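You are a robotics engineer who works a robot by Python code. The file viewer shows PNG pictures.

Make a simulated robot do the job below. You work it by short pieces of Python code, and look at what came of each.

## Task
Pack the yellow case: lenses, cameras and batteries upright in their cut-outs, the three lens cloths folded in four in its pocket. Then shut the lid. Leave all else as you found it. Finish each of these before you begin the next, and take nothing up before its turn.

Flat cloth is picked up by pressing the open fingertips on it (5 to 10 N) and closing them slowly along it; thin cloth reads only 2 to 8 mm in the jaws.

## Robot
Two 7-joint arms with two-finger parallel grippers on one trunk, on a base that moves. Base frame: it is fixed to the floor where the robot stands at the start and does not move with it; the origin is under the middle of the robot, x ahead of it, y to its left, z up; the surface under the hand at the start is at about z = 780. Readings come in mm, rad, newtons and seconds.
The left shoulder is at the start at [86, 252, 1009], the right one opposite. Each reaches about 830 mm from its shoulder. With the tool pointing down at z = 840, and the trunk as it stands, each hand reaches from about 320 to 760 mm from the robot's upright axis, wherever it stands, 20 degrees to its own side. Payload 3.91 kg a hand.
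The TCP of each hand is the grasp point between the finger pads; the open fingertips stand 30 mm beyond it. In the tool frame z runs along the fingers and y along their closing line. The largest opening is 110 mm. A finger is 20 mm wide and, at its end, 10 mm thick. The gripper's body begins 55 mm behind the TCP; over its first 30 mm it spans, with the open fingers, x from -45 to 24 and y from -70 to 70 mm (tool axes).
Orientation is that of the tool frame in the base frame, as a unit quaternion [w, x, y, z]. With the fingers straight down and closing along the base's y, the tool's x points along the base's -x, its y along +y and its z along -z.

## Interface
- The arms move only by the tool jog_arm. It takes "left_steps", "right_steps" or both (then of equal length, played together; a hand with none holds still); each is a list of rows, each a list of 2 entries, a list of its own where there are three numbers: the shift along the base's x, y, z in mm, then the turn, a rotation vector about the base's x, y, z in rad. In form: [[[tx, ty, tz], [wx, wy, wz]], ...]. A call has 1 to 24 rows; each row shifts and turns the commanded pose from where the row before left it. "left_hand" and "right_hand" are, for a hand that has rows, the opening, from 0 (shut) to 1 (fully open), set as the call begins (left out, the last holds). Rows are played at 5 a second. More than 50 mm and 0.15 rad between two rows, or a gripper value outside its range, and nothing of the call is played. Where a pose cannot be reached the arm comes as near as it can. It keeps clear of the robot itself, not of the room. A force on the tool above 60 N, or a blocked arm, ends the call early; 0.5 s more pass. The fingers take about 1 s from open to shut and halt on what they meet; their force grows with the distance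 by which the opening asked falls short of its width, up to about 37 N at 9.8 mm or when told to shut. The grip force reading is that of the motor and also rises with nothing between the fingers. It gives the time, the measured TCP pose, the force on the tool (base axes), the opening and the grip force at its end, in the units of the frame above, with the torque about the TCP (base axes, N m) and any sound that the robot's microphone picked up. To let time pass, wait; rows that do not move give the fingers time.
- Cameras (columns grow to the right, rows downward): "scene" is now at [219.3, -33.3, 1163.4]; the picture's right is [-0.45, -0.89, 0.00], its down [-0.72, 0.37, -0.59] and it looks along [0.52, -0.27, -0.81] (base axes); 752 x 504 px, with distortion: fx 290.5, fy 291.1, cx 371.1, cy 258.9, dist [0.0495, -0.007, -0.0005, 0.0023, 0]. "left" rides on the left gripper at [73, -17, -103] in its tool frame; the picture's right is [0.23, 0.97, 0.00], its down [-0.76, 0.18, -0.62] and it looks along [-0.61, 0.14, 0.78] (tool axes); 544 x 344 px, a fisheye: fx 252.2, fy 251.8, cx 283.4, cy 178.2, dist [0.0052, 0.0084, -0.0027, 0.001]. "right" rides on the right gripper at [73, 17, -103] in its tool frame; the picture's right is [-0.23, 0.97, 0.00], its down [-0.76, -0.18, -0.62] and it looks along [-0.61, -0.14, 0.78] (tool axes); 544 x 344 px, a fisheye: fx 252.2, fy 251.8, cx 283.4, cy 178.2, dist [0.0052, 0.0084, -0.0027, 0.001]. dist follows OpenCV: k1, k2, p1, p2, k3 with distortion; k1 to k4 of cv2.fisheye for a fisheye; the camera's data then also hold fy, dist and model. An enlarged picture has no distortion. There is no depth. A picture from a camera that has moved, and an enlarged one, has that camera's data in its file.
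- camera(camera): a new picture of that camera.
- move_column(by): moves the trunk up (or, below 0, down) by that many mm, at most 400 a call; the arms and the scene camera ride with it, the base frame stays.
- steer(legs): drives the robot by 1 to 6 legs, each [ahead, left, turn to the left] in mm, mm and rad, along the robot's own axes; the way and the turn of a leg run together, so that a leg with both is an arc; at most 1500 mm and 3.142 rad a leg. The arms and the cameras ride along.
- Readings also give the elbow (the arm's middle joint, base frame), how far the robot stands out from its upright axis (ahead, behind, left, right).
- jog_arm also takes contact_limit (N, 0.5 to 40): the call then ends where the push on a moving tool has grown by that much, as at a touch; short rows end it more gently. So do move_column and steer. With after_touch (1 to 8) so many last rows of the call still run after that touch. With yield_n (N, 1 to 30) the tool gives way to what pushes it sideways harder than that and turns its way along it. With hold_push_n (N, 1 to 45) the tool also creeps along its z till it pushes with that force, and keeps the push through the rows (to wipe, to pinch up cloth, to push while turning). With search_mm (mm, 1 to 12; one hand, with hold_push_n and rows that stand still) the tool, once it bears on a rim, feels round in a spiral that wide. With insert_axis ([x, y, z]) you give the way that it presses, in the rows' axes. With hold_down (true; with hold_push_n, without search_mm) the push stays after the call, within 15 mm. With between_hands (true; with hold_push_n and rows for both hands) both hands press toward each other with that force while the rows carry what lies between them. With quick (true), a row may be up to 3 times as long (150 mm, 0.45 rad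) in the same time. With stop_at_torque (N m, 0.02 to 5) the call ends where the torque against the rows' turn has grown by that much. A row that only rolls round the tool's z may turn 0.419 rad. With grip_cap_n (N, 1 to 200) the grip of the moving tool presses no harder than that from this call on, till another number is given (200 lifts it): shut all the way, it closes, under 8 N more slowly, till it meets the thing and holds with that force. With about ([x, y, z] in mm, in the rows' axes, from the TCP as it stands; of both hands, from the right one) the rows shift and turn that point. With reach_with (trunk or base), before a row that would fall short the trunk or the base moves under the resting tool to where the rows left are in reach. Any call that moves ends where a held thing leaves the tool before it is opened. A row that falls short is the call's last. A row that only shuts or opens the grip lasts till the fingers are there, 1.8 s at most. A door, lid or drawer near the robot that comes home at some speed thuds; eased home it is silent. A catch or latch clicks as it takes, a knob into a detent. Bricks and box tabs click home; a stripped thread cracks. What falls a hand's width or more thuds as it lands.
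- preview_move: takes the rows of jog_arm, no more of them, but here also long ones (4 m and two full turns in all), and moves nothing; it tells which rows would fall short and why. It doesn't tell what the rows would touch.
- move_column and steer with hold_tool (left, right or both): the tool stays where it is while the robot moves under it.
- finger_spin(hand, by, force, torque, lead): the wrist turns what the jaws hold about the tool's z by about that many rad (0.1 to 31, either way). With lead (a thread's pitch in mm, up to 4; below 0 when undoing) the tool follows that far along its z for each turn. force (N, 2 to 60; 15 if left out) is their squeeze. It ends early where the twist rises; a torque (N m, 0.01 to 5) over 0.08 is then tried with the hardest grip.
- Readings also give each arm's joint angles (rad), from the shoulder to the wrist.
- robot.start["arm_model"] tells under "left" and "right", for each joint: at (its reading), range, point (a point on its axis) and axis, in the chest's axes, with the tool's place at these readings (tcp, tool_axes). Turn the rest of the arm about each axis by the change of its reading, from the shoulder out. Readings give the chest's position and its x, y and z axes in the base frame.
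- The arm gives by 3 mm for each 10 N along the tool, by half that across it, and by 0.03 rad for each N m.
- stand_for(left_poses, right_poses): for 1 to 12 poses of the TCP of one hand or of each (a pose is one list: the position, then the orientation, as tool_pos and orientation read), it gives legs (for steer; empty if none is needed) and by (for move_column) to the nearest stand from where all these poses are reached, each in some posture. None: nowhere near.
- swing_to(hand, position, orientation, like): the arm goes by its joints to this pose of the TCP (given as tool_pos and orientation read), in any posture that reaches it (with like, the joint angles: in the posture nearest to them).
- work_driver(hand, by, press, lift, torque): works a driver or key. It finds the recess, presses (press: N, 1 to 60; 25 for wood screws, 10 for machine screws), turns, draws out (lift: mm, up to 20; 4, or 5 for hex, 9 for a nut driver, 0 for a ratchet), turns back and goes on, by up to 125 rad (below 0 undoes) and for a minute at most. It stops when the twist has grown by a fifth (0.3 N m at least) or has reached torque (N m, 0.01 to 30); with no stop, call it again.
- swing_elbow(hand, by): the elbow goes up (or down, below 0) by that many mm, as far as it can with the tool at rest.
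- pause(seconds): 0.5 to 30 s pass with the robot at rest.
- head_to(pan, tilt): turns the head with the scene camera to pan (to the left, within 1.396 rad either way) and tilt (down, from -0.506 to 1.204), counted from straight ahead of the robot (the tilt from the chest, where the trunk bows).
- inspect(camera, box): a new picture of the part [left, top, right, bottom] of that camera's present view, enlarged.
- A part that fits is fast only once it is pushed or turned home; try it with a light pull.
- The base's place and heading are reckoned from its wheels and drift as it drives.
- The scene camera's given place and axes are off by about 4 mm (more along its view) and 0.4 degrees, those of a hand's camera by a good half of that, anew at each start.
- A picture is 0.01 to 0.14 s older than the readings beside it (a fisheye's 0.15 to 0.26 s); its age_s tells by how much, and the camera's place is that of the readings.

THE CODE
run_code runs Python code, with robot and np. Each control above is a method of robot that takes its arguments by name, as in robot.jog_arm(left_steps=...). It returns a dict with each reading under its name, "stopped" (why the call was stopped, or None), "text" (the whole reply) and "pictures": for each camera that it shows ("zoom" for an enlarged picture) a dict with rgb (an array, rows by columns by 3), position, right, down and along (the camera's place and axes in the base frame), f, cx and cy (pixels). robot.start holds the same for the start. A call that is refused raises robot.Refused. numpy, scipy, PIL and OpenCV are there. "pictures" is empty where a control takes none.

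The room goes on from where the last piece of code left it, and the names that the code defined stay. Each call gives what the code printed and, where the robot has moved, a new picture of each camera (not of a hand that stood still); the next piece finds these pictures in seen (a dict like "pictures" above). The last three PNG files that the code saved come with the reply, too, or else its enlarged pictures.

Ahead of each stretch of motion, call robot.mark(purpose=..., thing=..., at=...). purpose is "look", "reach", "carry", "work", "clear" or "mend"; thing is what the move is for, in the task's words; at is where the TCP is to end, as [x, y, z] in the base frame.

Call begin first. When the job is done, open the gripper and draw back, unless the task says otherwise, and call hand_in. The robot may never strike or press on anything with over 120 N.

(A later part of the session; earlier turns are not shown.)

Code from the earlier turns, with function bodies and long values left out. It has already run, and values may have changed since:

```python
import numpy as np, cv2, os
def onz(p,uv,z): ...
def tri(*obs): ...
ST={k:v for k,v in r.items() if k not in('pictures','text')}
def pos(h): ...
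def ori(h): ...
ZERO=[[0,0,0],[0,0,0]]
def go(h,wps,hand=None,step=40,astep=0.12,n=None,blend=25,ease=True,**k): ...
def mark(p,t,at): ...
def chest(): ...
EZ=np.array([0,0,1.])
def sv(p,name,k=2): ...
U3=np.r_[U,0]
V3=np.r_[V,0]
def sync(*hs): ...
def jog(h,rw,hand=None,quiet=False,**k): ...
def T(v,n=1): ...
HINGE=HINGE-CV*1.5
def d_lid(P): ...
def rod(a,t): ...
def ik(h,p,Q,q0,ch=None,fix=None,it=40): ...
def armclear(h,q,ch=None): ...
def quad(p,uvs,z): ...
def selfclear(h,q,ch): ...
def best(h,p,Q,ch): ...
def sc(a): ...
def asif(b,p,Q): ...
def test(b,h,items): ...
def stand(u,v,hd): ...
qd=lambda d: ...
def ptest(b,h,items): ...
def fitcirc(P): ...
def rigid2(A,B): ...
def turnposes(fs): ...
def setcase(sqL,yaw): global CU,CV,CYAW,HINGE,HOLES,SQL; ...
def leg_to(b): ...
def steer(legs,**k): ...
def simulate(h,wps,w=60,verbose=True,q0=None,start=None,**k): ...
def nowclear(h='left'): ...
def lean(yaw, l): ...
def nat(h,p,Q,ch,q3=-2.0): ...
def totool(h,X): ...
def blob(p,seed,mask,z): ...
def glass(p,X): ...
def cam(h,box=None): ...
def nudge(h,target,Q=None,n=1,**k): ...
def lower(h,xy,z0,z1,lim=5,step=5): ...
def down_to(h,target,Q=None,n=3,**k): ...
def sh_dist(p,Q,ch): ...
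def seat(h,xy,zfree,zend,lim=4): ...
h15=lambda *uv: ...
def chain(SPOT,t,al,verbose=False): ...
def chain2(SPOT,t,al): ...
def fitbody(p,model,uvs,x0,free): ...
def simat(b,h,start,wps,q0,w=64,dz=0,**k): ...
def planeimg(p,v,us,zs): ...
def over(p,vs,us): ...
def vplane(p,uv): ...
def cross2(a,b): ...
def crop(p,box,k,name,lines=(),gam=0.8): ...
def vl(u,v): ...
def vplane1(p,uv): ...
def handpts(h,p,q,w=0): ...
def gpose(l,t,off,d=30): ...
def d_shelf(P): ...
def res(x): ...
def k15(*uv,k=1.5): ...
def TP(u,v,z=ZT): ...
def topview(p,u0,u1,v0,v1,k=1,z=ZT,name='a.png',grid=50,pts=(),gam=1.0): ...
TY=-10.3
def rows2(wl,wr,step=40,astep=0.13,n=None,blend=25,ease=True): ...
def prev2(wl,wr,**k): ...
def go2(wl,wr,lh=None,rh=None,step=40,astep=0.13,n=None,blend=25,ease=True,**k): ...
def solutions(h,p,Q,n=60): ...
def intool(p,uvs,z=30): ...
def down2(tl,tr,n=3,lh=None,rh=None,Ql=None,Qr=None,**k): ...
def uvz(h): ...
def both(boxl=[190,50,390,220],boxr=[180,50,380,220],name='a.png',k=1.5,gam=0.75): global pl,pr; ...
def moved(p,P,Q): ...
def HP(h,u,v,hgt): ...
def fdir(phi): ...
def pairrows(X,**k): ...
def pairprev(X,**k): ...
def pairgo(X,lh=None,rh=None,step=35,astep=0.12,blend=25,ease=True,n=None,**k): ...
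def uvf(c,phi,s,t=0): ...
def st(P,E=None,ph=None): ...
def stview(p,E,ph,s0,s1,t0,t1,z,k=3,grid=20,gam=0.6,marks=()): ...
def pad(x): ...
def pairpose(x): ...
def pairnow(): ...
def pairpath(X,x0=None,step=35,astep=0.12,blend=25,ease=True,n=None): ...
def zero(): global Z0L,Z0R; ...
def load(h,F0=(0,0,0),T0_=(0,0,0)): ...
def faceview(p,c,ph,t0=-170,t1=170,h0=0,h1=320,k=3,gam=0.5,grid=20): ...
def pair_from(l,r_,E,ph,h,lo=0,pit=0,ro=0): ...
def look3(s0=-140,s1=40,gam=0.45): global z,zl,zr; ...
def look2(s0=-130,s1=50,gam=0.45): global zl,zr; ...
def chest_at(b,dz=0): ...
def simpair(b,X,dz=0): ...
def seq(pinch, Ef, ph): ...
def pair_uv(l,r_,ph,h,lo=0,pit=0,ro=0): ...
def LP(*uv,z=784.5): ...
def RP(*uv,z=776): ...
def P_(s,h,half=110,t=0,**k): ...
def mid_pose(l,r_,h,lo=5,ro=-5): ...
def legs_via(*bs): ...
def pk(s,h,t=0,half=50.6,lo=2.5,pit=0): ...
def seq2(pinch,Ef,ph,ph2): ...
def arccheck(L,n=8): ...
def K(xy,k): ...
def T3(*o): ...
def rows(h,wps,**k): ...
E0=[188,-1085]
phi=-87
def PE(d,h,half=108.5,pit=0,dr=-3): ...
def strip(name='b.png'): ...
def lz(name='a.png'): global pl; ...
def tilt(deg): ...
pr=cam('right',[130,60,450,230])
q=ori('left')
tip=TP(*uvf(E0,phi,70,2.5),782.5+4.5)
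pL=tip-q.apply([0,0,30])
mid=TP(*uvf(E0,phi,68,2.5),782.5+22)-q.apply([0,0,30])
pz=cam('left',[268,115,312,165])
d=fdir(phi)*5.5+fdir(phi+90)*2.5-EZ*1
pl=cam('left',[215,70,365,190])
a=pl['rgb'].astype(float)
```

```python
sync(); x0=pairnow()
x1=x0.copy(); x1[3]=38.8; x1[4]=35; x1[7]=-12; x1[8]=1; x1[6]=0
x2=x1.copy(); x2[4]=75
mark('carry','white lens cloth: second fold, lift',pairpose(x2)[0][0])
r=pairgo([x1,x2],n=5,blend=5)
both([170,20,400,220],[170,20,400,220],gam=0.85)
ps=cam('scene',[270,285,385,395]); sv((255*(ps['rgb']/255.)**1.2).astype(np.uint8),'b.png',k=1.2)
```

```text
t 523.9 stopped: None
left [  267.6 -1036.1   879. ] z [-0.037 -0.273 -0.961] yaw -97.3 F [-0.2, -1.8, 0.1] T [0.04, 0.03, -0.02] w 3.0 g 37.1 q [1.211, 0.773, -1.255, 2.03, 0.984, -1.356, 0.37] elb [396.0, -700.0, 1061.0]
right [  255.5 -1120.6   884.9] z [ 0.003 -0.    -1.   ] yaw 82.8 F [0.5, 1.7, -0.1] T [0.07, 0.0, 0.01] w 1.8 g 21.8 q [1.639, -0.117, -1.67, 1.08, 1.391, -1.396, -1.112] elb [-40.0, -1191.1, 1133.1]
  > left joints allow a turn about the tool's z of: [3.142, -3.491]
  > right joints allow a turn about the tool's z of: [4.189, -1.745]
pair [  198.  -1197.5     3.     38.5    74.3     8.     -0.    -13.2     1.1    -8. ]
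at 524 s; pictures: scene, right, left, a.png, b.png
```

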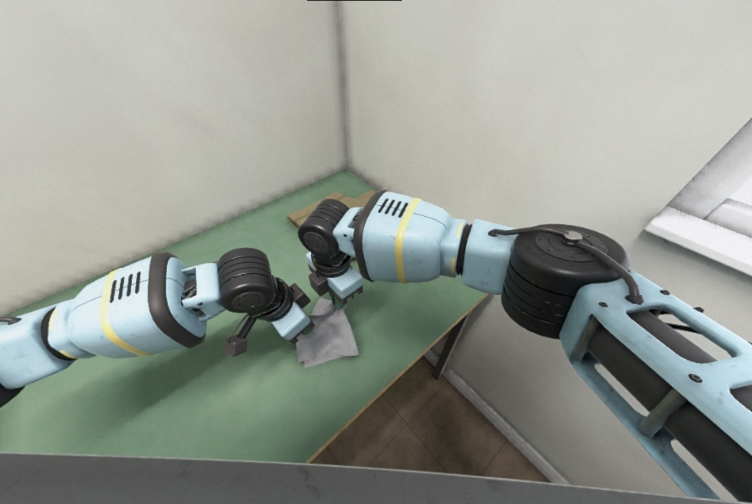

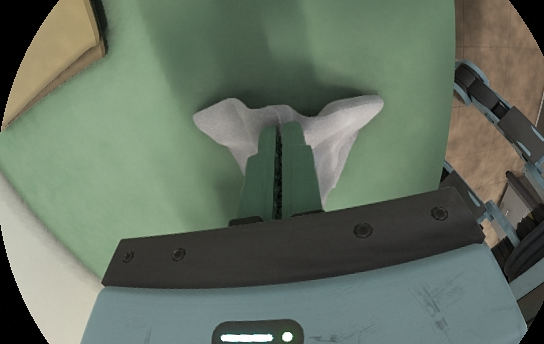

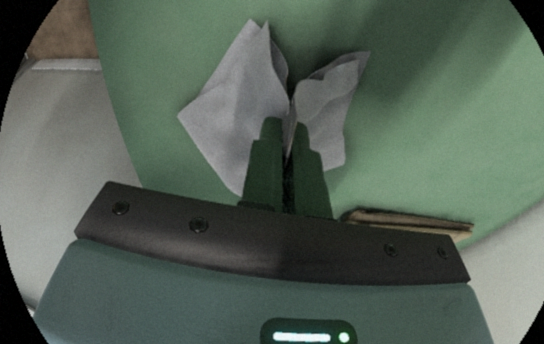

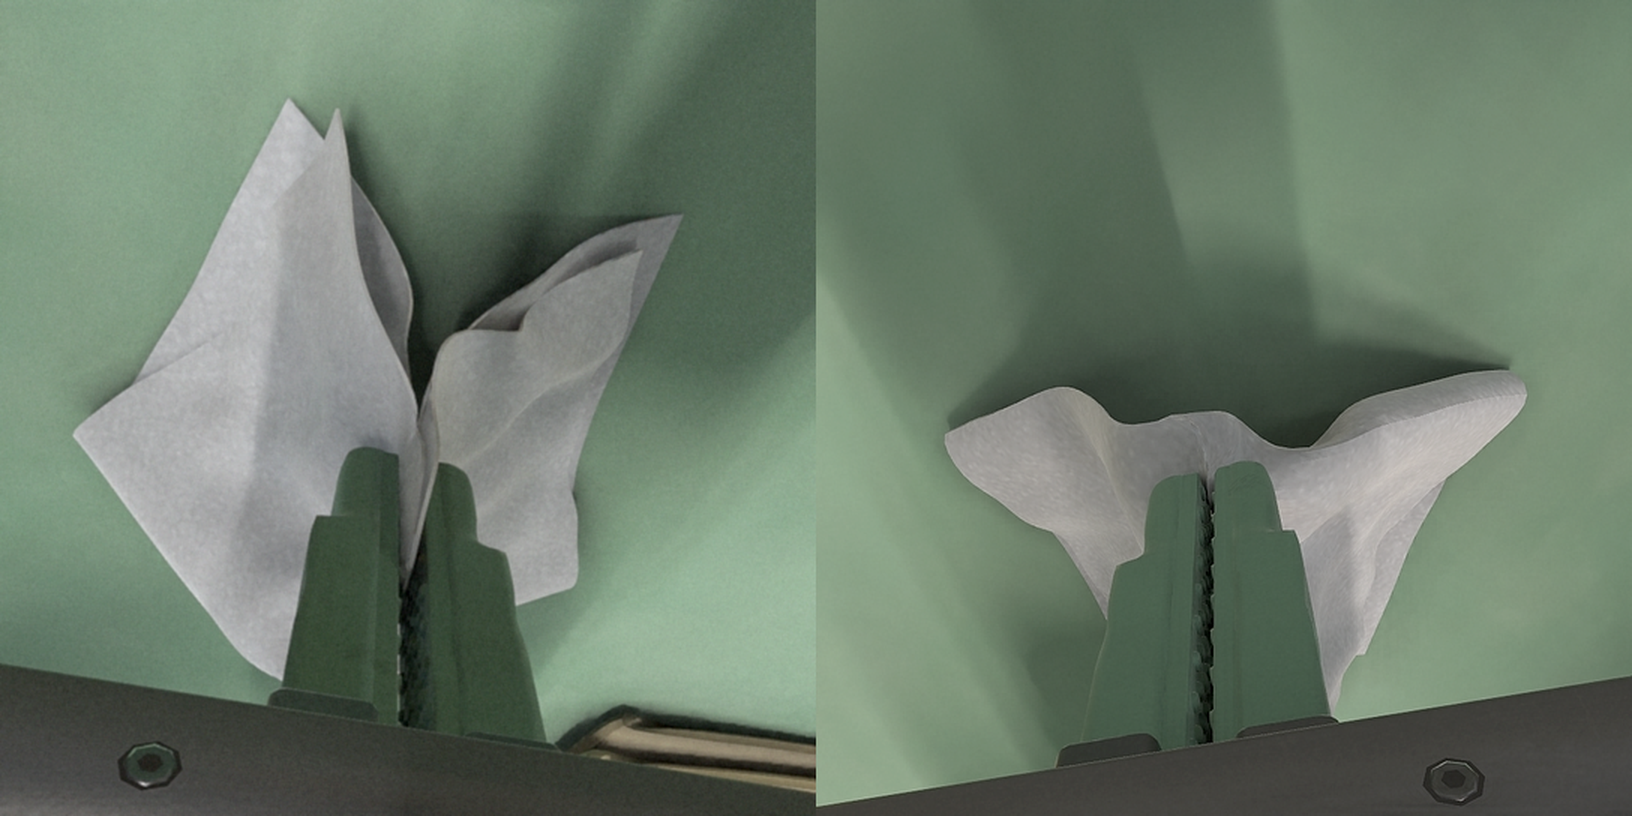

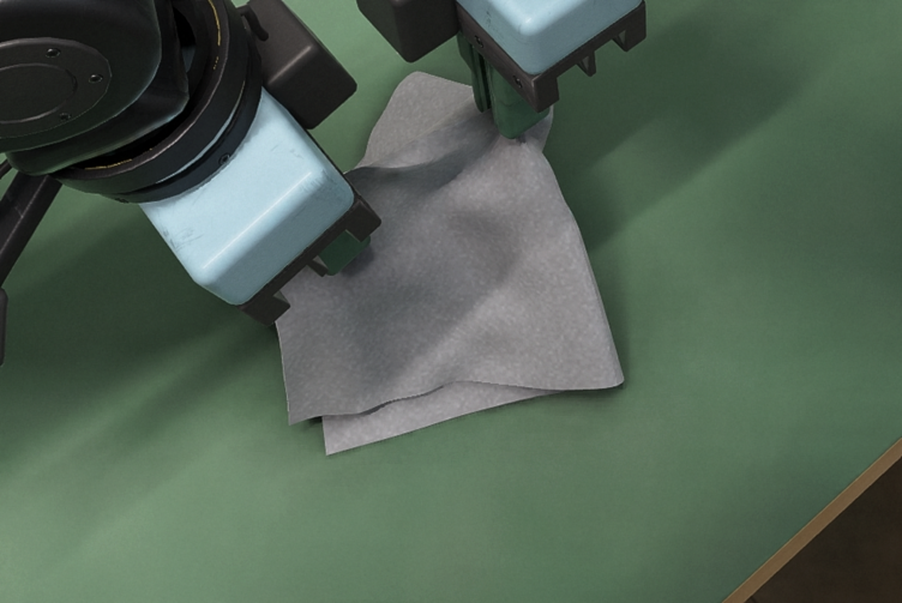

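```python
X=[[185,-1198,-4,38.6,130,8,0,-13,0,-8],[95,-1203,-35.7,38.6,190,8,0,-13,0,-8]]
pairprev(X,step=35)
mark('carry','white lens cloth: second fold, lift',pairpose(X[-1])[0][0])
r=pairgo(X,step=35,astep=0.12)
ps=cam('scene',[290,260,440,420]); sv((255*(ps['rgb']/255.)**0.9).astype(np.uint8),'b.png',k=1.5)
both([170,10,400,220],[170,10,400,220],gam=0.85)
```

```text
8 rows: every row is in reach
t 526.1 stopped: None
left [  191.5 -1037.    993.8] z [-0.194 -0.192 -0.962] yaw -136.0 F [-2.2, -2.3, 0.3] T [0.03, 0.02, 0.02] w 3.0 g 37.2 q [1.433, 0.66, -1.197, 2.157, 1.346, -1.557, -0.079] elb [403.0, -757.0, 1104.0]
right [  131.1 -1095.8  1001.4] z [ 0.006 -0.004 -1.   ] yaw 44.2 F [2.8, 2.3, 0.9] T [0.09, -0.08, 0.02] w 2.0 g 22.2 q [1.78, 0.23, -1.538, 1.836, 1.478, -1.602, -0.061] elb [-121.9, -1273.1, 1183.1]
  > left joints allow a turn about the tool's z of: [2.967, -2.793]
  > right joints allow a turn about the tool's z of: [3.142, -2.793]
pair [   94.7 -1203.    -35.7    38.    189.9     8.     -0.3   -15.     -0.4    -7.9]
at 526 s; pictures: scene, right, left, b.png, a.png
```

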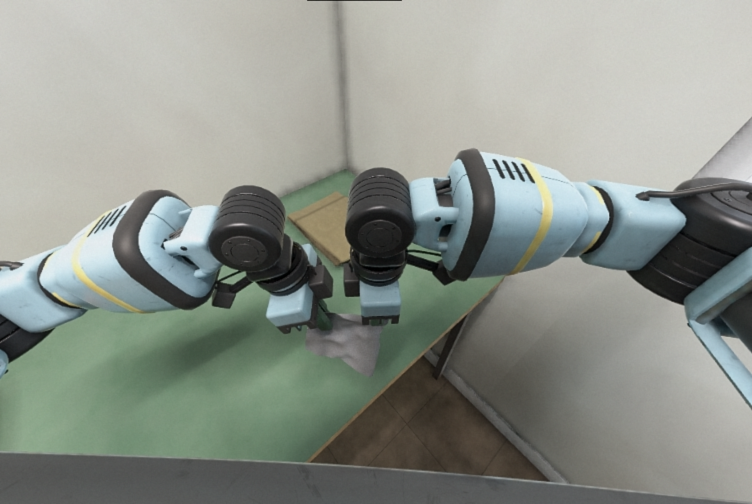

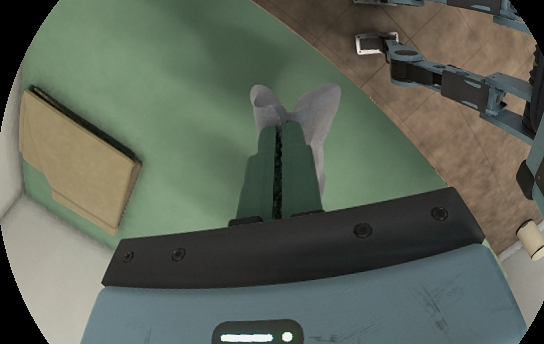

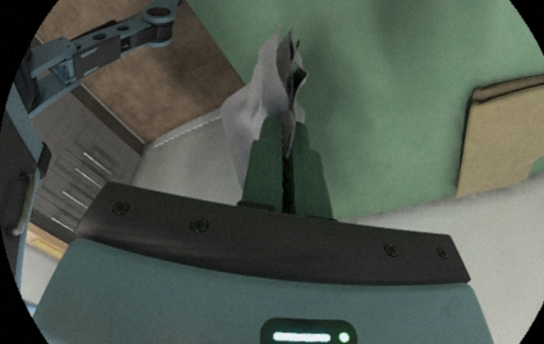

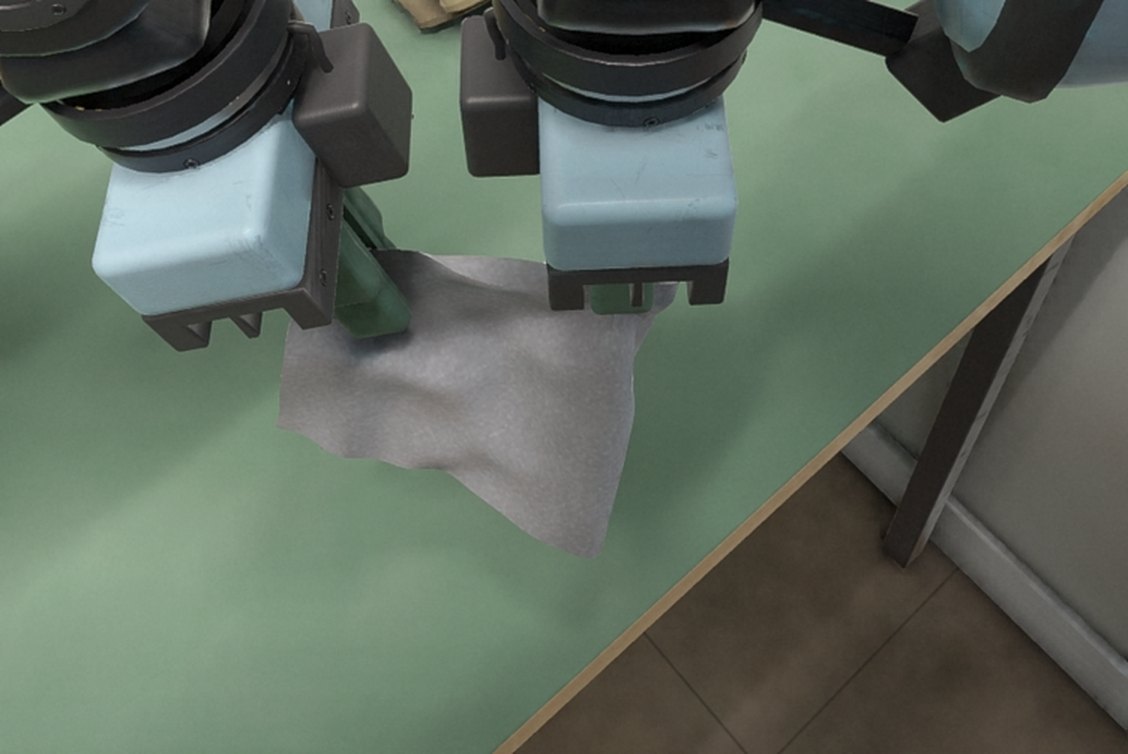

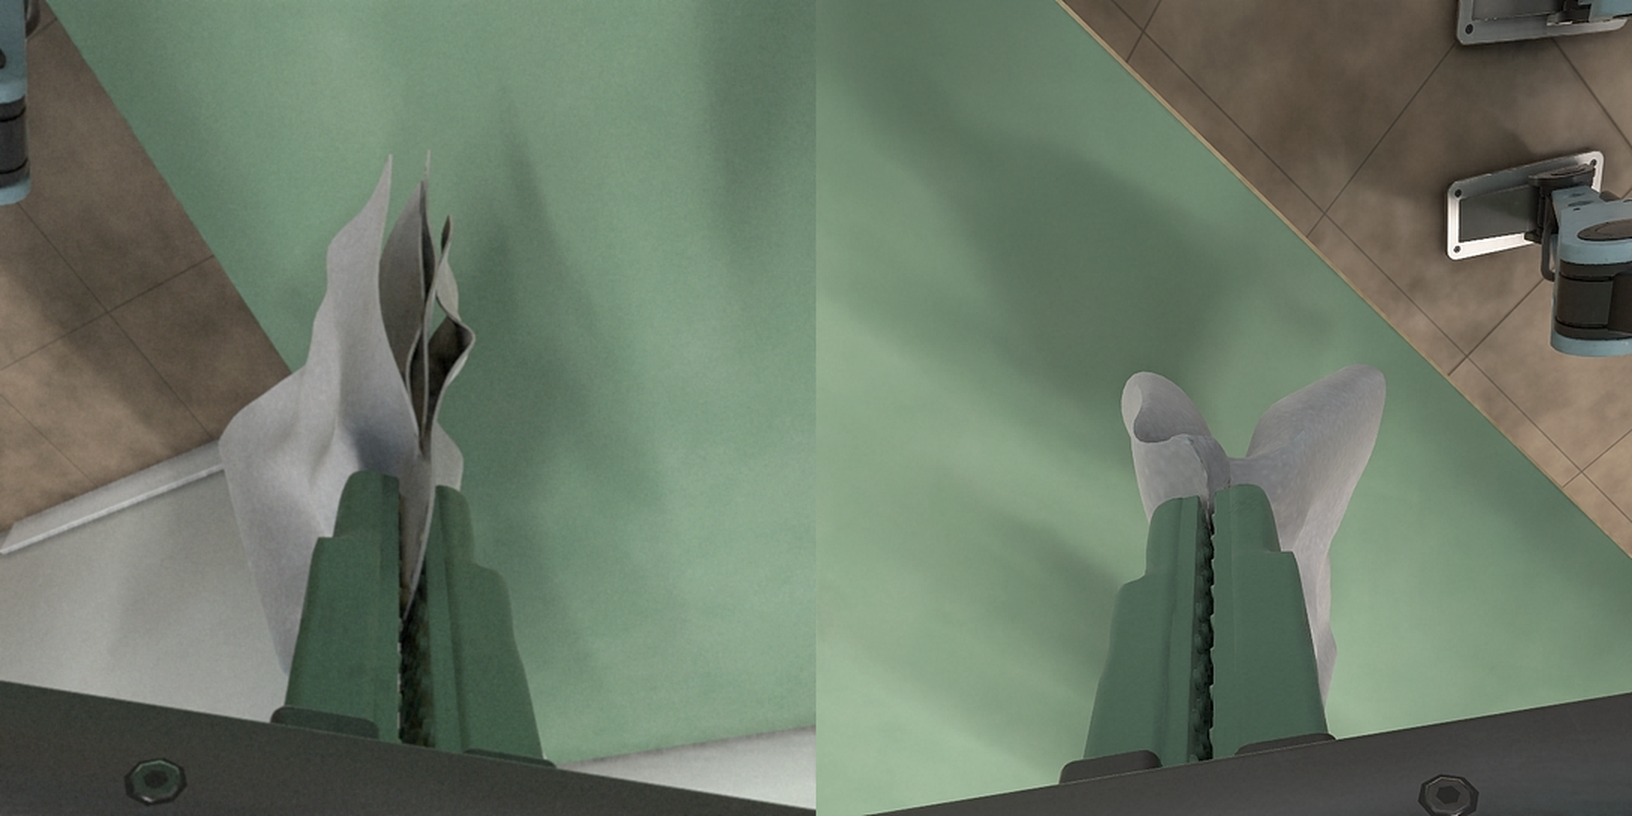

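```python
x0=pairnow()
def rel(X): return np.r_[st(X,x0[:2],x0[2])[0],round(X[2]-779,0)]
for n,o in [('left near corner',[(ps,K((279,425),1.5)),(pl,K((390,155),1.5))]),('right near',[(ps,K((595,558),1.5)),(pr,K((1372-816,370),1.5))]),('right near by left',[(ps,K((595,558),1.5)),(pl,K((220,440),1.5))]),('right top',[(ps,K((676,295),1.5)),(pr,K((1205-816,437),1.5))])]:
    X_,e=tri(*o); print(n,rel(X_),e)
L=legs_via(stand(-385,-425,TY)); print(L); arccheck(L)
```

```text
left near corner [-18.5  83.1 126. ] [2.3, 2.3]
right near [-53.5 -27.1  76. ] [3.2, 3.2]
right near by left [-59.2 -30.4  92. ] [1.9, 1.9]
right top [ -3.1 -58.1 183. ] [2.3, 2.3]
[[-352.1048902212379, 484.2905749796016, 0.709231087044584]]
[[-224. -915.]] -36 left arm lid/shelf [204. 684.] hand lid 479 right vmin -1439
[[-228. -840.]] -30 left arm lid/shelf [ 99. 568.] hand lid 376 right vmin -1352
[[-238. -766.]] -25 left arm lid/shelf [ 39. 458.] hand lid 281 right vmin -1262
[[-255. -693.]] -20 left arm lid/shelf [ 63. 359.] hand lid 200 right vmin -1169
[[-279. -622.]] -15 left arm lid/shelf [101. 281.] hand lid 164 right vmin -1076
[[-308. -553.]] -10 left arm lid/shelf [150. 243.] hand lid 147 right vmin -981
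[[-344. -487.]] -5 left arm lid/shelf [204. 258.] hand lid 178 right vmin -887
[[-385. -425.]] 0 left arm lid/shelf [253. 315.] hand lid 219 right vmin -794
at 526 s; pictures: none, as the robot has not moved
```

```python
L=legs_via(stand(-330,-790,TY-20),stand(-385,-432,TY)); print(L); arccheck(L,5)
```

```text
[[-191.18048290274953, 120.46330551210649, 0.3601652366457182], [-116.92318452985033, 344.75818432178175, 0.34906585039886584]]
[[-241. -947.]] -37 left arm lid/shelf [245. 725.] hand lid 521 right vmin -1473
[[-259. -905.]] -32 left arm lid/shelf [178. 652.] hand lid 459 right vmin -1422
[[-280. -865.]] -28 left arm lid/shelf [130. 583.] hand lid 405 right vmin -1370
[[-304. -827.]] -24 left arm lid/shelf [114. 523.] hand lid 354 right vmin -1318
[[-330. -790.]] -20 left arm lid/shelf [139. 474.] hand lid 317 right vmin -1265
[[-331. -717.]] -16 left arm lid/shelf [153. 392.] hand lid 253 right vmin -1175
[[-337. -645.]] -12 left arm lid/shelf [174. 328.] hand lid 215 right vmin -1083
[[-348. -573.]] -8 left arm lid/shelf [202. 290.] hand lid 187 right vmin -989
[[-364. -502.]] -4 left arm lid/shelf [227. 288.] hand lid 200 right vmin -895
[[-385. -432.]] 0 left arm lid/shelf [253. 317.] hand lid 220 right vmin -801
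at 526 s; pictures: none, as the robot has not moved
```

```python
mark('carry','white lens cloth into the pocket',TP(-5,-350,995))
r=steer(L)
print(pairnow().round(1))
ps=cam('scene',[190,270,430,400]); sv(ps,'b.png',k=1.5)
both([200,20,470,230],[100,10,390,230],gam=0.7)
```

```text
t 531.6 stopped: None
left [ 219.7 -190.1  994.2] z [-0.025 -0.273 -0.962] yaw -95.9 F [-0.3, -3.0, 0.0] T [0.03, 0.02, -0.04] w 3.0 g 36.9 q [1.433, 0.661, -1.196, 2.155, 1.349, -1.555, -0.087] elb [200.0, 161.0, 1104.1]
right [ 211.6 -274.7 1001.2] z [ 0.006  0.005 -1.   ] yaw 84.1 F [0.2, 2.9, 0.5] T [0.13, -0.06, -0.01] w 2.0 g 21.9 q [1.778, 0.234, -1.538, 1.836, 1.478, -1.6, -0.058] elb [131.9, -574.0, 1183.1]
base [-170.2, -209.5, -0.183] uv [-382. -416.] chest [-153.9, -213.9, 1219.8]
[   1.7 -373.3    4.4   38.3  190.     8.1   -0.2  -14.3   -0.8   -7.8]
at 532 s; pictures: scene, right, left, b.png, a.png
```

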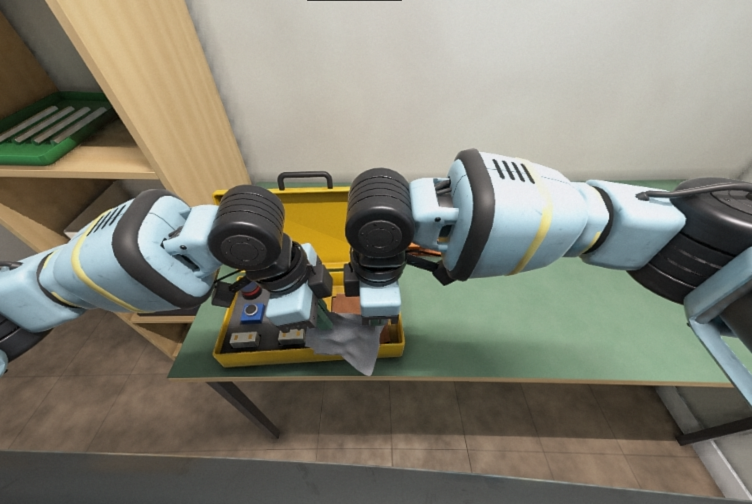

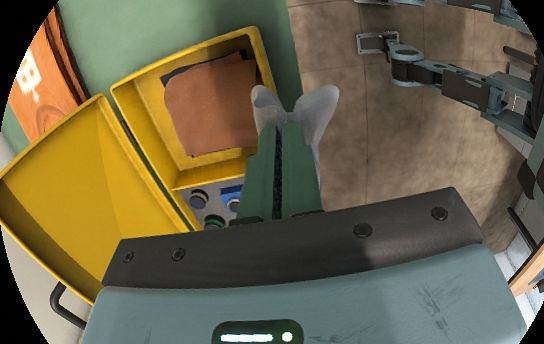

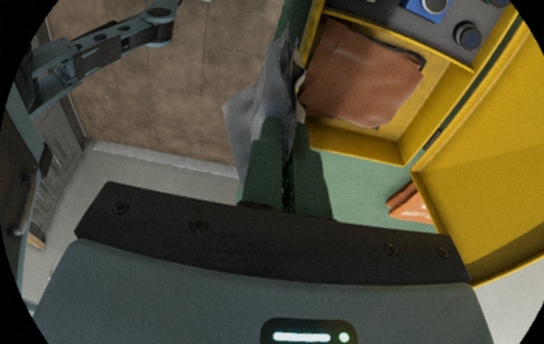

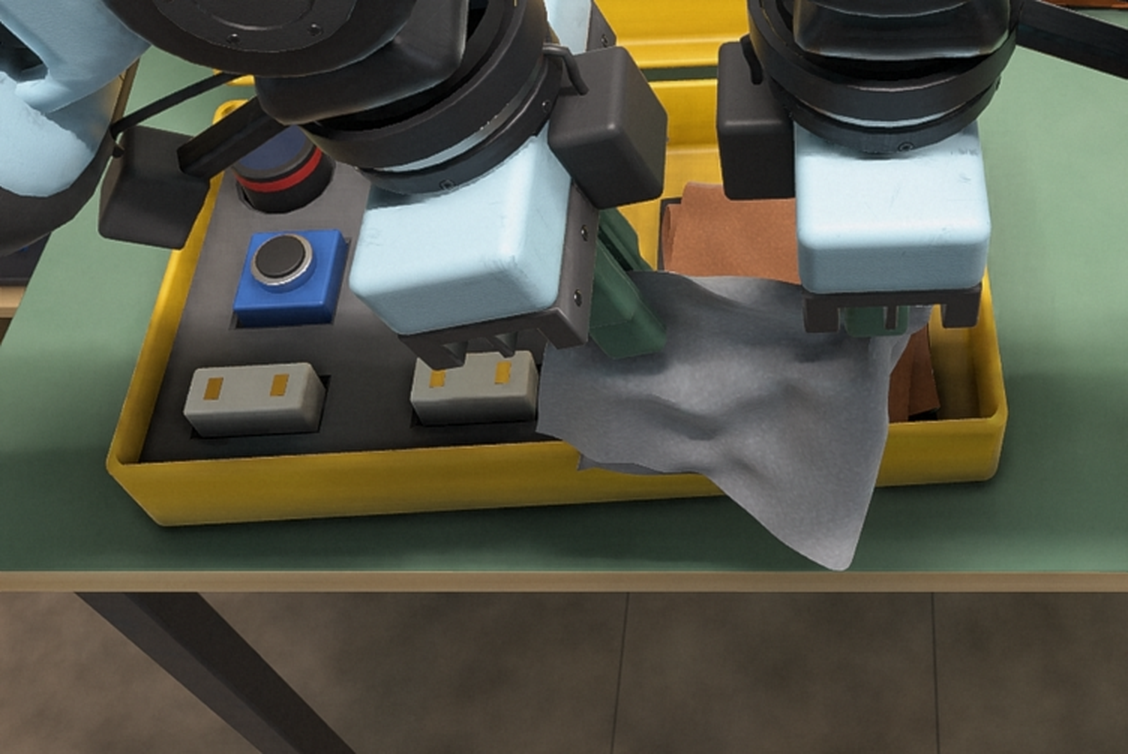

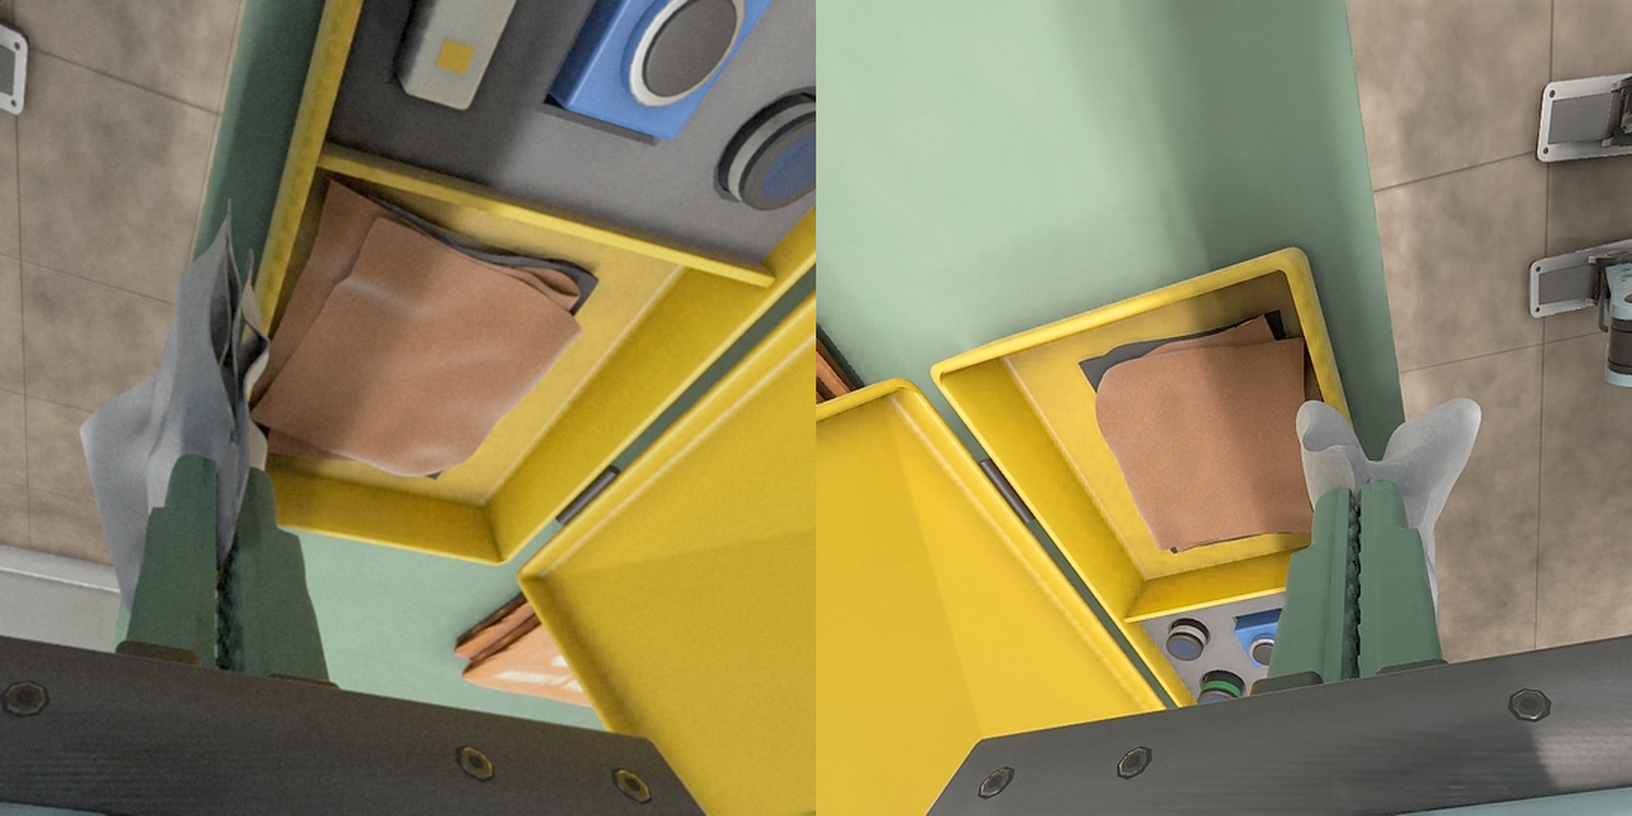

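```python
df=LP((321,165),z=834.5)[0]; db=LP((768,287),z=834.5)[0]; rb=LP((503,558),z=839.5)[0]
rf=RP((1288,265),z=831)[0]; rb2=RP((941,374),z=831)[0]; db2=RP((1128,619),z=826)[0]
print('df',df,'db',db,db2,'rb',rb,rb2,'rf',rf)
print('angle divider',np.degrees(np.arctan2(*(db-df)[::-1])),'right wall',np.degrees(np.arctan2(*(rb2-rf)[::-1])),'mid front',(df+rf)/2)
x0=pairnow()
for n,o in [('left near top',[(ps,K((537,431),1.5)),(pl,K((229,199),1.5))]),('left 2nd',[(ps,K((579,469),1.5)),(pl,K((252,248),1.5))]),('right near',[(ps,K((838,569),1.5)),(pr,K((1468-816,400),1.5))]),('right near by left',[(ps,K((838,569),1.5)),(pl,K((81,430),1.5))])]:
    X_,e=tri(*o); print(n,rel(X_),e)
```

```text
df [  15.3 -293.1] db [ 200.8 -275.1] [ 203.4 -269.9] rb [ 215.  -445.1] [ 220.3 -447.6] rf [  31.5 -466.2]
angle divider 5.5423465376250745 right wall 5.626449600678558 mid front [  23.4  -379.65]
left near top [-12.7  84.9 124. ] [1.0, 1.0]
left 2nd [-8.5 69.2 97. ] [9.4, 9.4]
right near [-49.4 -24.3  73. ] [1.3, 1.3]
right near by left [-56.4 -26.4  95. ] [2.0, 2.0]
at 532 s; pictures: none, as the robot has not moved
```

```python
HINGE=HINGE+U3*(23.4-32)+V3*(-379.7+389); PF=[23.4,-379.7]; PH=5.5; sync()
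def pk(s,h,t=-6,yaw=14,half=37.3,lo=8.7,pit=0,dh=-14,ro=-7.3): return [*uvf(PF,PH,s,t),PH+yaw,half,h,lo,pit,dh,0,ro]
X=[pk(-48,155,t=-10,yaw=4),pk(-44,122,t=-12,yaw=6),pk(15,105,t=-10,yaw=10),pk(52,75,t=-7,yaw=13),pk(85,52,dh=-11)]
for x in X+[pk(108,38,dh=-8),pk(121,30,dh=-5),pk(135,32,dh=-5,pit=-6),pk(148,33,dh=-5,pit=-13)]:
    out=[]
    for h,(p,Q) in zip(('left','right'),pairpose(x)):
        Hp=handpts(h,p,Q,24); q,ok=ik(h,p,Q,np.array(ST[h+'_joint angles']),chest()); c=armclear(h,q,chest()); S=st(Hp,PF,PH); low=Hp[:,2]<779+62
        out+=[ok,round(d_lid(Hp).min()),round(c[0]),round(c[1]),(S[low].max(0).round(),S[low].min(0).round()) if low.any() else None]
    print(np.round(x[:5]),out)
pairprev(X+[pk(148,33,dh=-5,pit=-13)])
```

```text
[ -23. -394.   10.   37.  155.] [True, 228, 253, 317, None, True, 221, 261, 509, None]
[ -19. -396.   12.   37.  122.] [True, 215, 246, 326, None, True, 205, 249, 507, None]
[  39. -388.   16.   37.  105.] [True, 156, 207, 311, None, True, 140, 193, 468, None]
[  76. -382.   18.   37.   75.] [True, 113, 174, 296, None, True, 93, 146, 444, None]
[ 109. -378.   20.   37.   52.] [True, 75, 137, 281, (array([100.,  45.]), array([52., 16.])), True, 54, 107, 426, (array([118., -27.]), array([ 70., -57.]))]
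[ 131. -375.   20.   37.   38.] [True, 49, 112, 270, (array([123.,  52.]), array([69., 16.])), True, 27, 80, 416, (array([146., -26.]), array([ 88., -59.]))]
[ 144. -374.   20.   37.   30.] [True, 35, 97, 264, (array([139.,  52.]), array([82., 16.])), True, 12, 65, 411, (array([159., -26.]), array([102., -59.]))]
[ 158. -373.   20.   37.   32.] [True, 33, 105, 270, (array([150.,  52.]), array([94., 16.])), True, 9, 73, 419, (array([170., -27.]), array([113., -60.]))]
[ 171. -371.   20.   37.   33.] [True, 32, 115, 278, (array([162.,  51.]), array([105.,  16.])), True, 9, 84, 430, (array([180., -27.]), array([124., -60.]))]
10 rows: every row is in reach
at 532 s; pictures: scene
```

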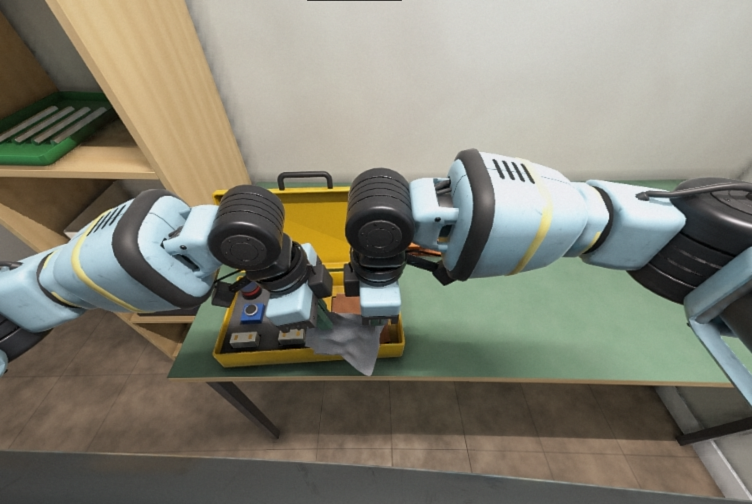

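```python
mark('carry','white lens cloth into the pocket',pairpose(X[-1])[0][0])
r=pairgo(X,step=24,blend=18)
ps=cam('scene',[290,265,430,385]); sv(ps,'b.png',k=1.2)
both([100,20,420,240],[130,20,450,240],gam=0.75)
```

```text
t 534.4 stopped: None
left [ 312.2 -215.1  858.1] z [ 0.041 -0.272 -0.961] yaw -81.2 F [0.1, 0.2, 0.5] T [0.01, 0.02, -0.04] w 3.0 g 37.0 q [1.272, 0.527, -1.285, 1.686, 1.101, -1.314, -0.152] elb [188.1, 122.0, 1049.9]
right [ 325.5 -296.9  861.3] z [-0.002  0.02  -1.   ] yaw 99.2 F [0.0, 0.0, 0.0] T [0.01, 0.01, -0.01] w 1.8 g 22.5 q [1.588, 0.105, -1.651, 1.223, 1.349, -1.36, -0.77] elb [131.0, -529.9, 1118.0]
  > left joints allow a turn about the tool's z of: [2.967, -3.84]
  > right joints allow a turn about the tool's z of: [2.793, -2.094]
pair [ 108.3 -377.7   19.1   37.    52.     8.6    0.   -10.5   -0.7   -7.4]
at 534 s; pictures: scene, right, left, b.png, a.png
```

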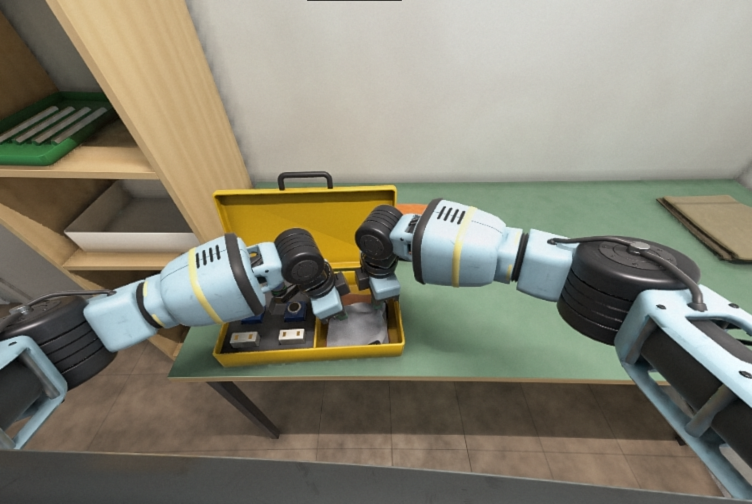

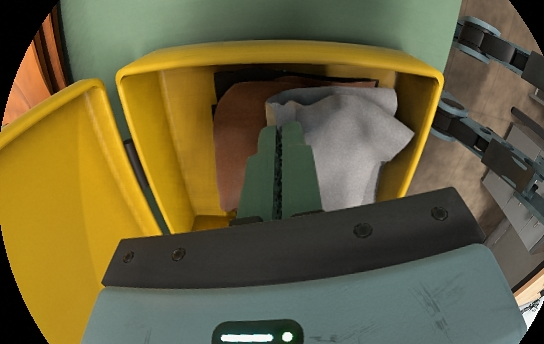

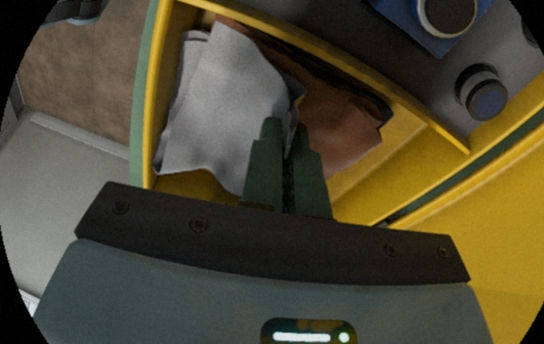

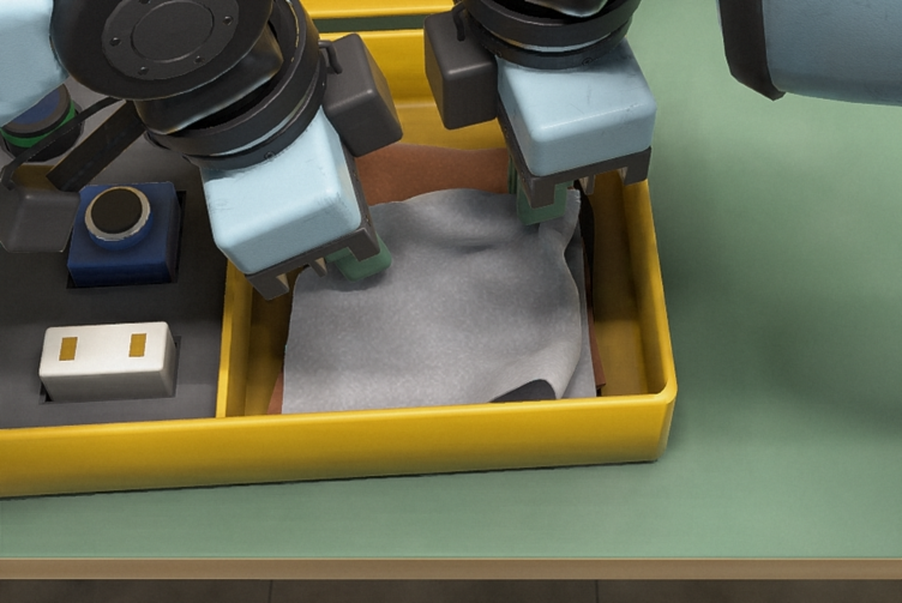

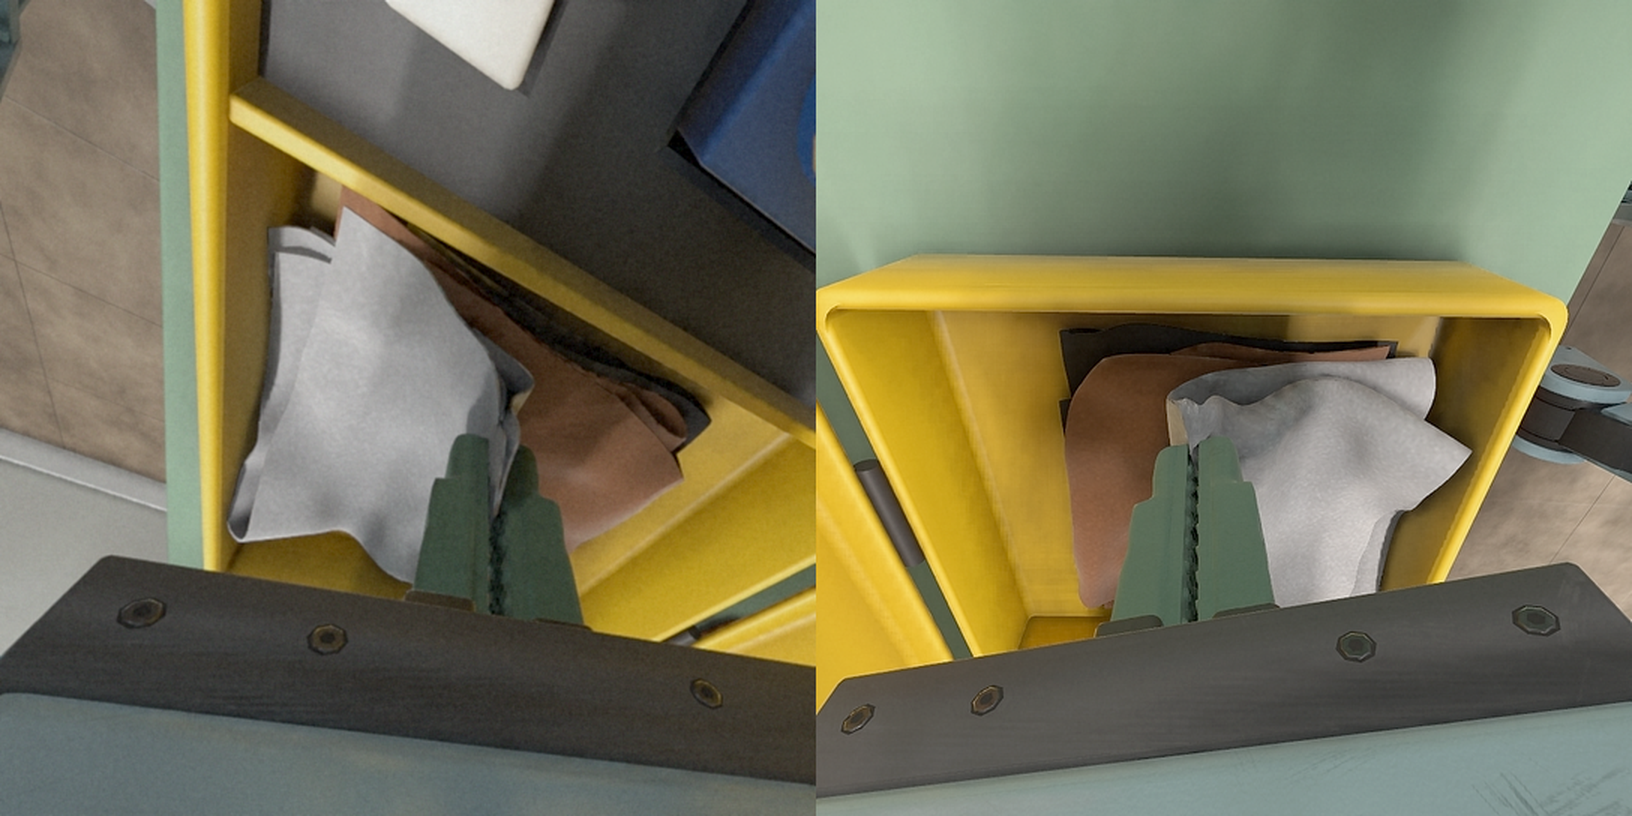

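```python
X=[pk(108,39,dh=-8,t=-5),pk(121,29,dh=-5,t=-5,pit=-2)]
mark('carry','white lens cloth into the pocket',pairpose(X[-1])[0][0])
r=pairgo(X,step=14,blend=10,contact_limit=4)
ps=cam('scene',[290,265,430,385]); sv(ps,'b.png',k=1.2)
both([100,20,420,240],[130,20,450,240],gam=0.75)
```

```text
t 536.7 stopped: None
left [ 347.5 -216.9  837.8] z [ 0.077 -0.267 -0.961] yaw -80.9 F [0.1, -0.5, 0.3] T [0.01, 0.06, -0.04] w 3.0 g 37.0 q [1.272, 0.478, -1.288, 1.532, 1.079, -1.253, -0.246] elb [191.1, 107.0, 1046.8]
right [ 360.  -298.7  835.3] z [ 0.03   0.029 -0.999] yaw 99.1 F [-0.4, 0.4, 0.6] T [0.06, -0.02, -0.01] w 2.0 g 22.3 q [1.545, 0.023, -1.641, 0.993, 1.33, -1.288, -0.908] elb [131.1, -501.9, 1105.0]
  > left joints allow a turn about the tool's z of: [2.793, -2.618]
  > right joints allow a turn about the tool's z of: [4.014, -2.094]
pair [ 143.9 -372.8   19.4   36.9   28.9    8.7   -2.    -4.8    0.6   -7.3]
at 537 s; pictures: scene, right, left, b.png, a.png
```

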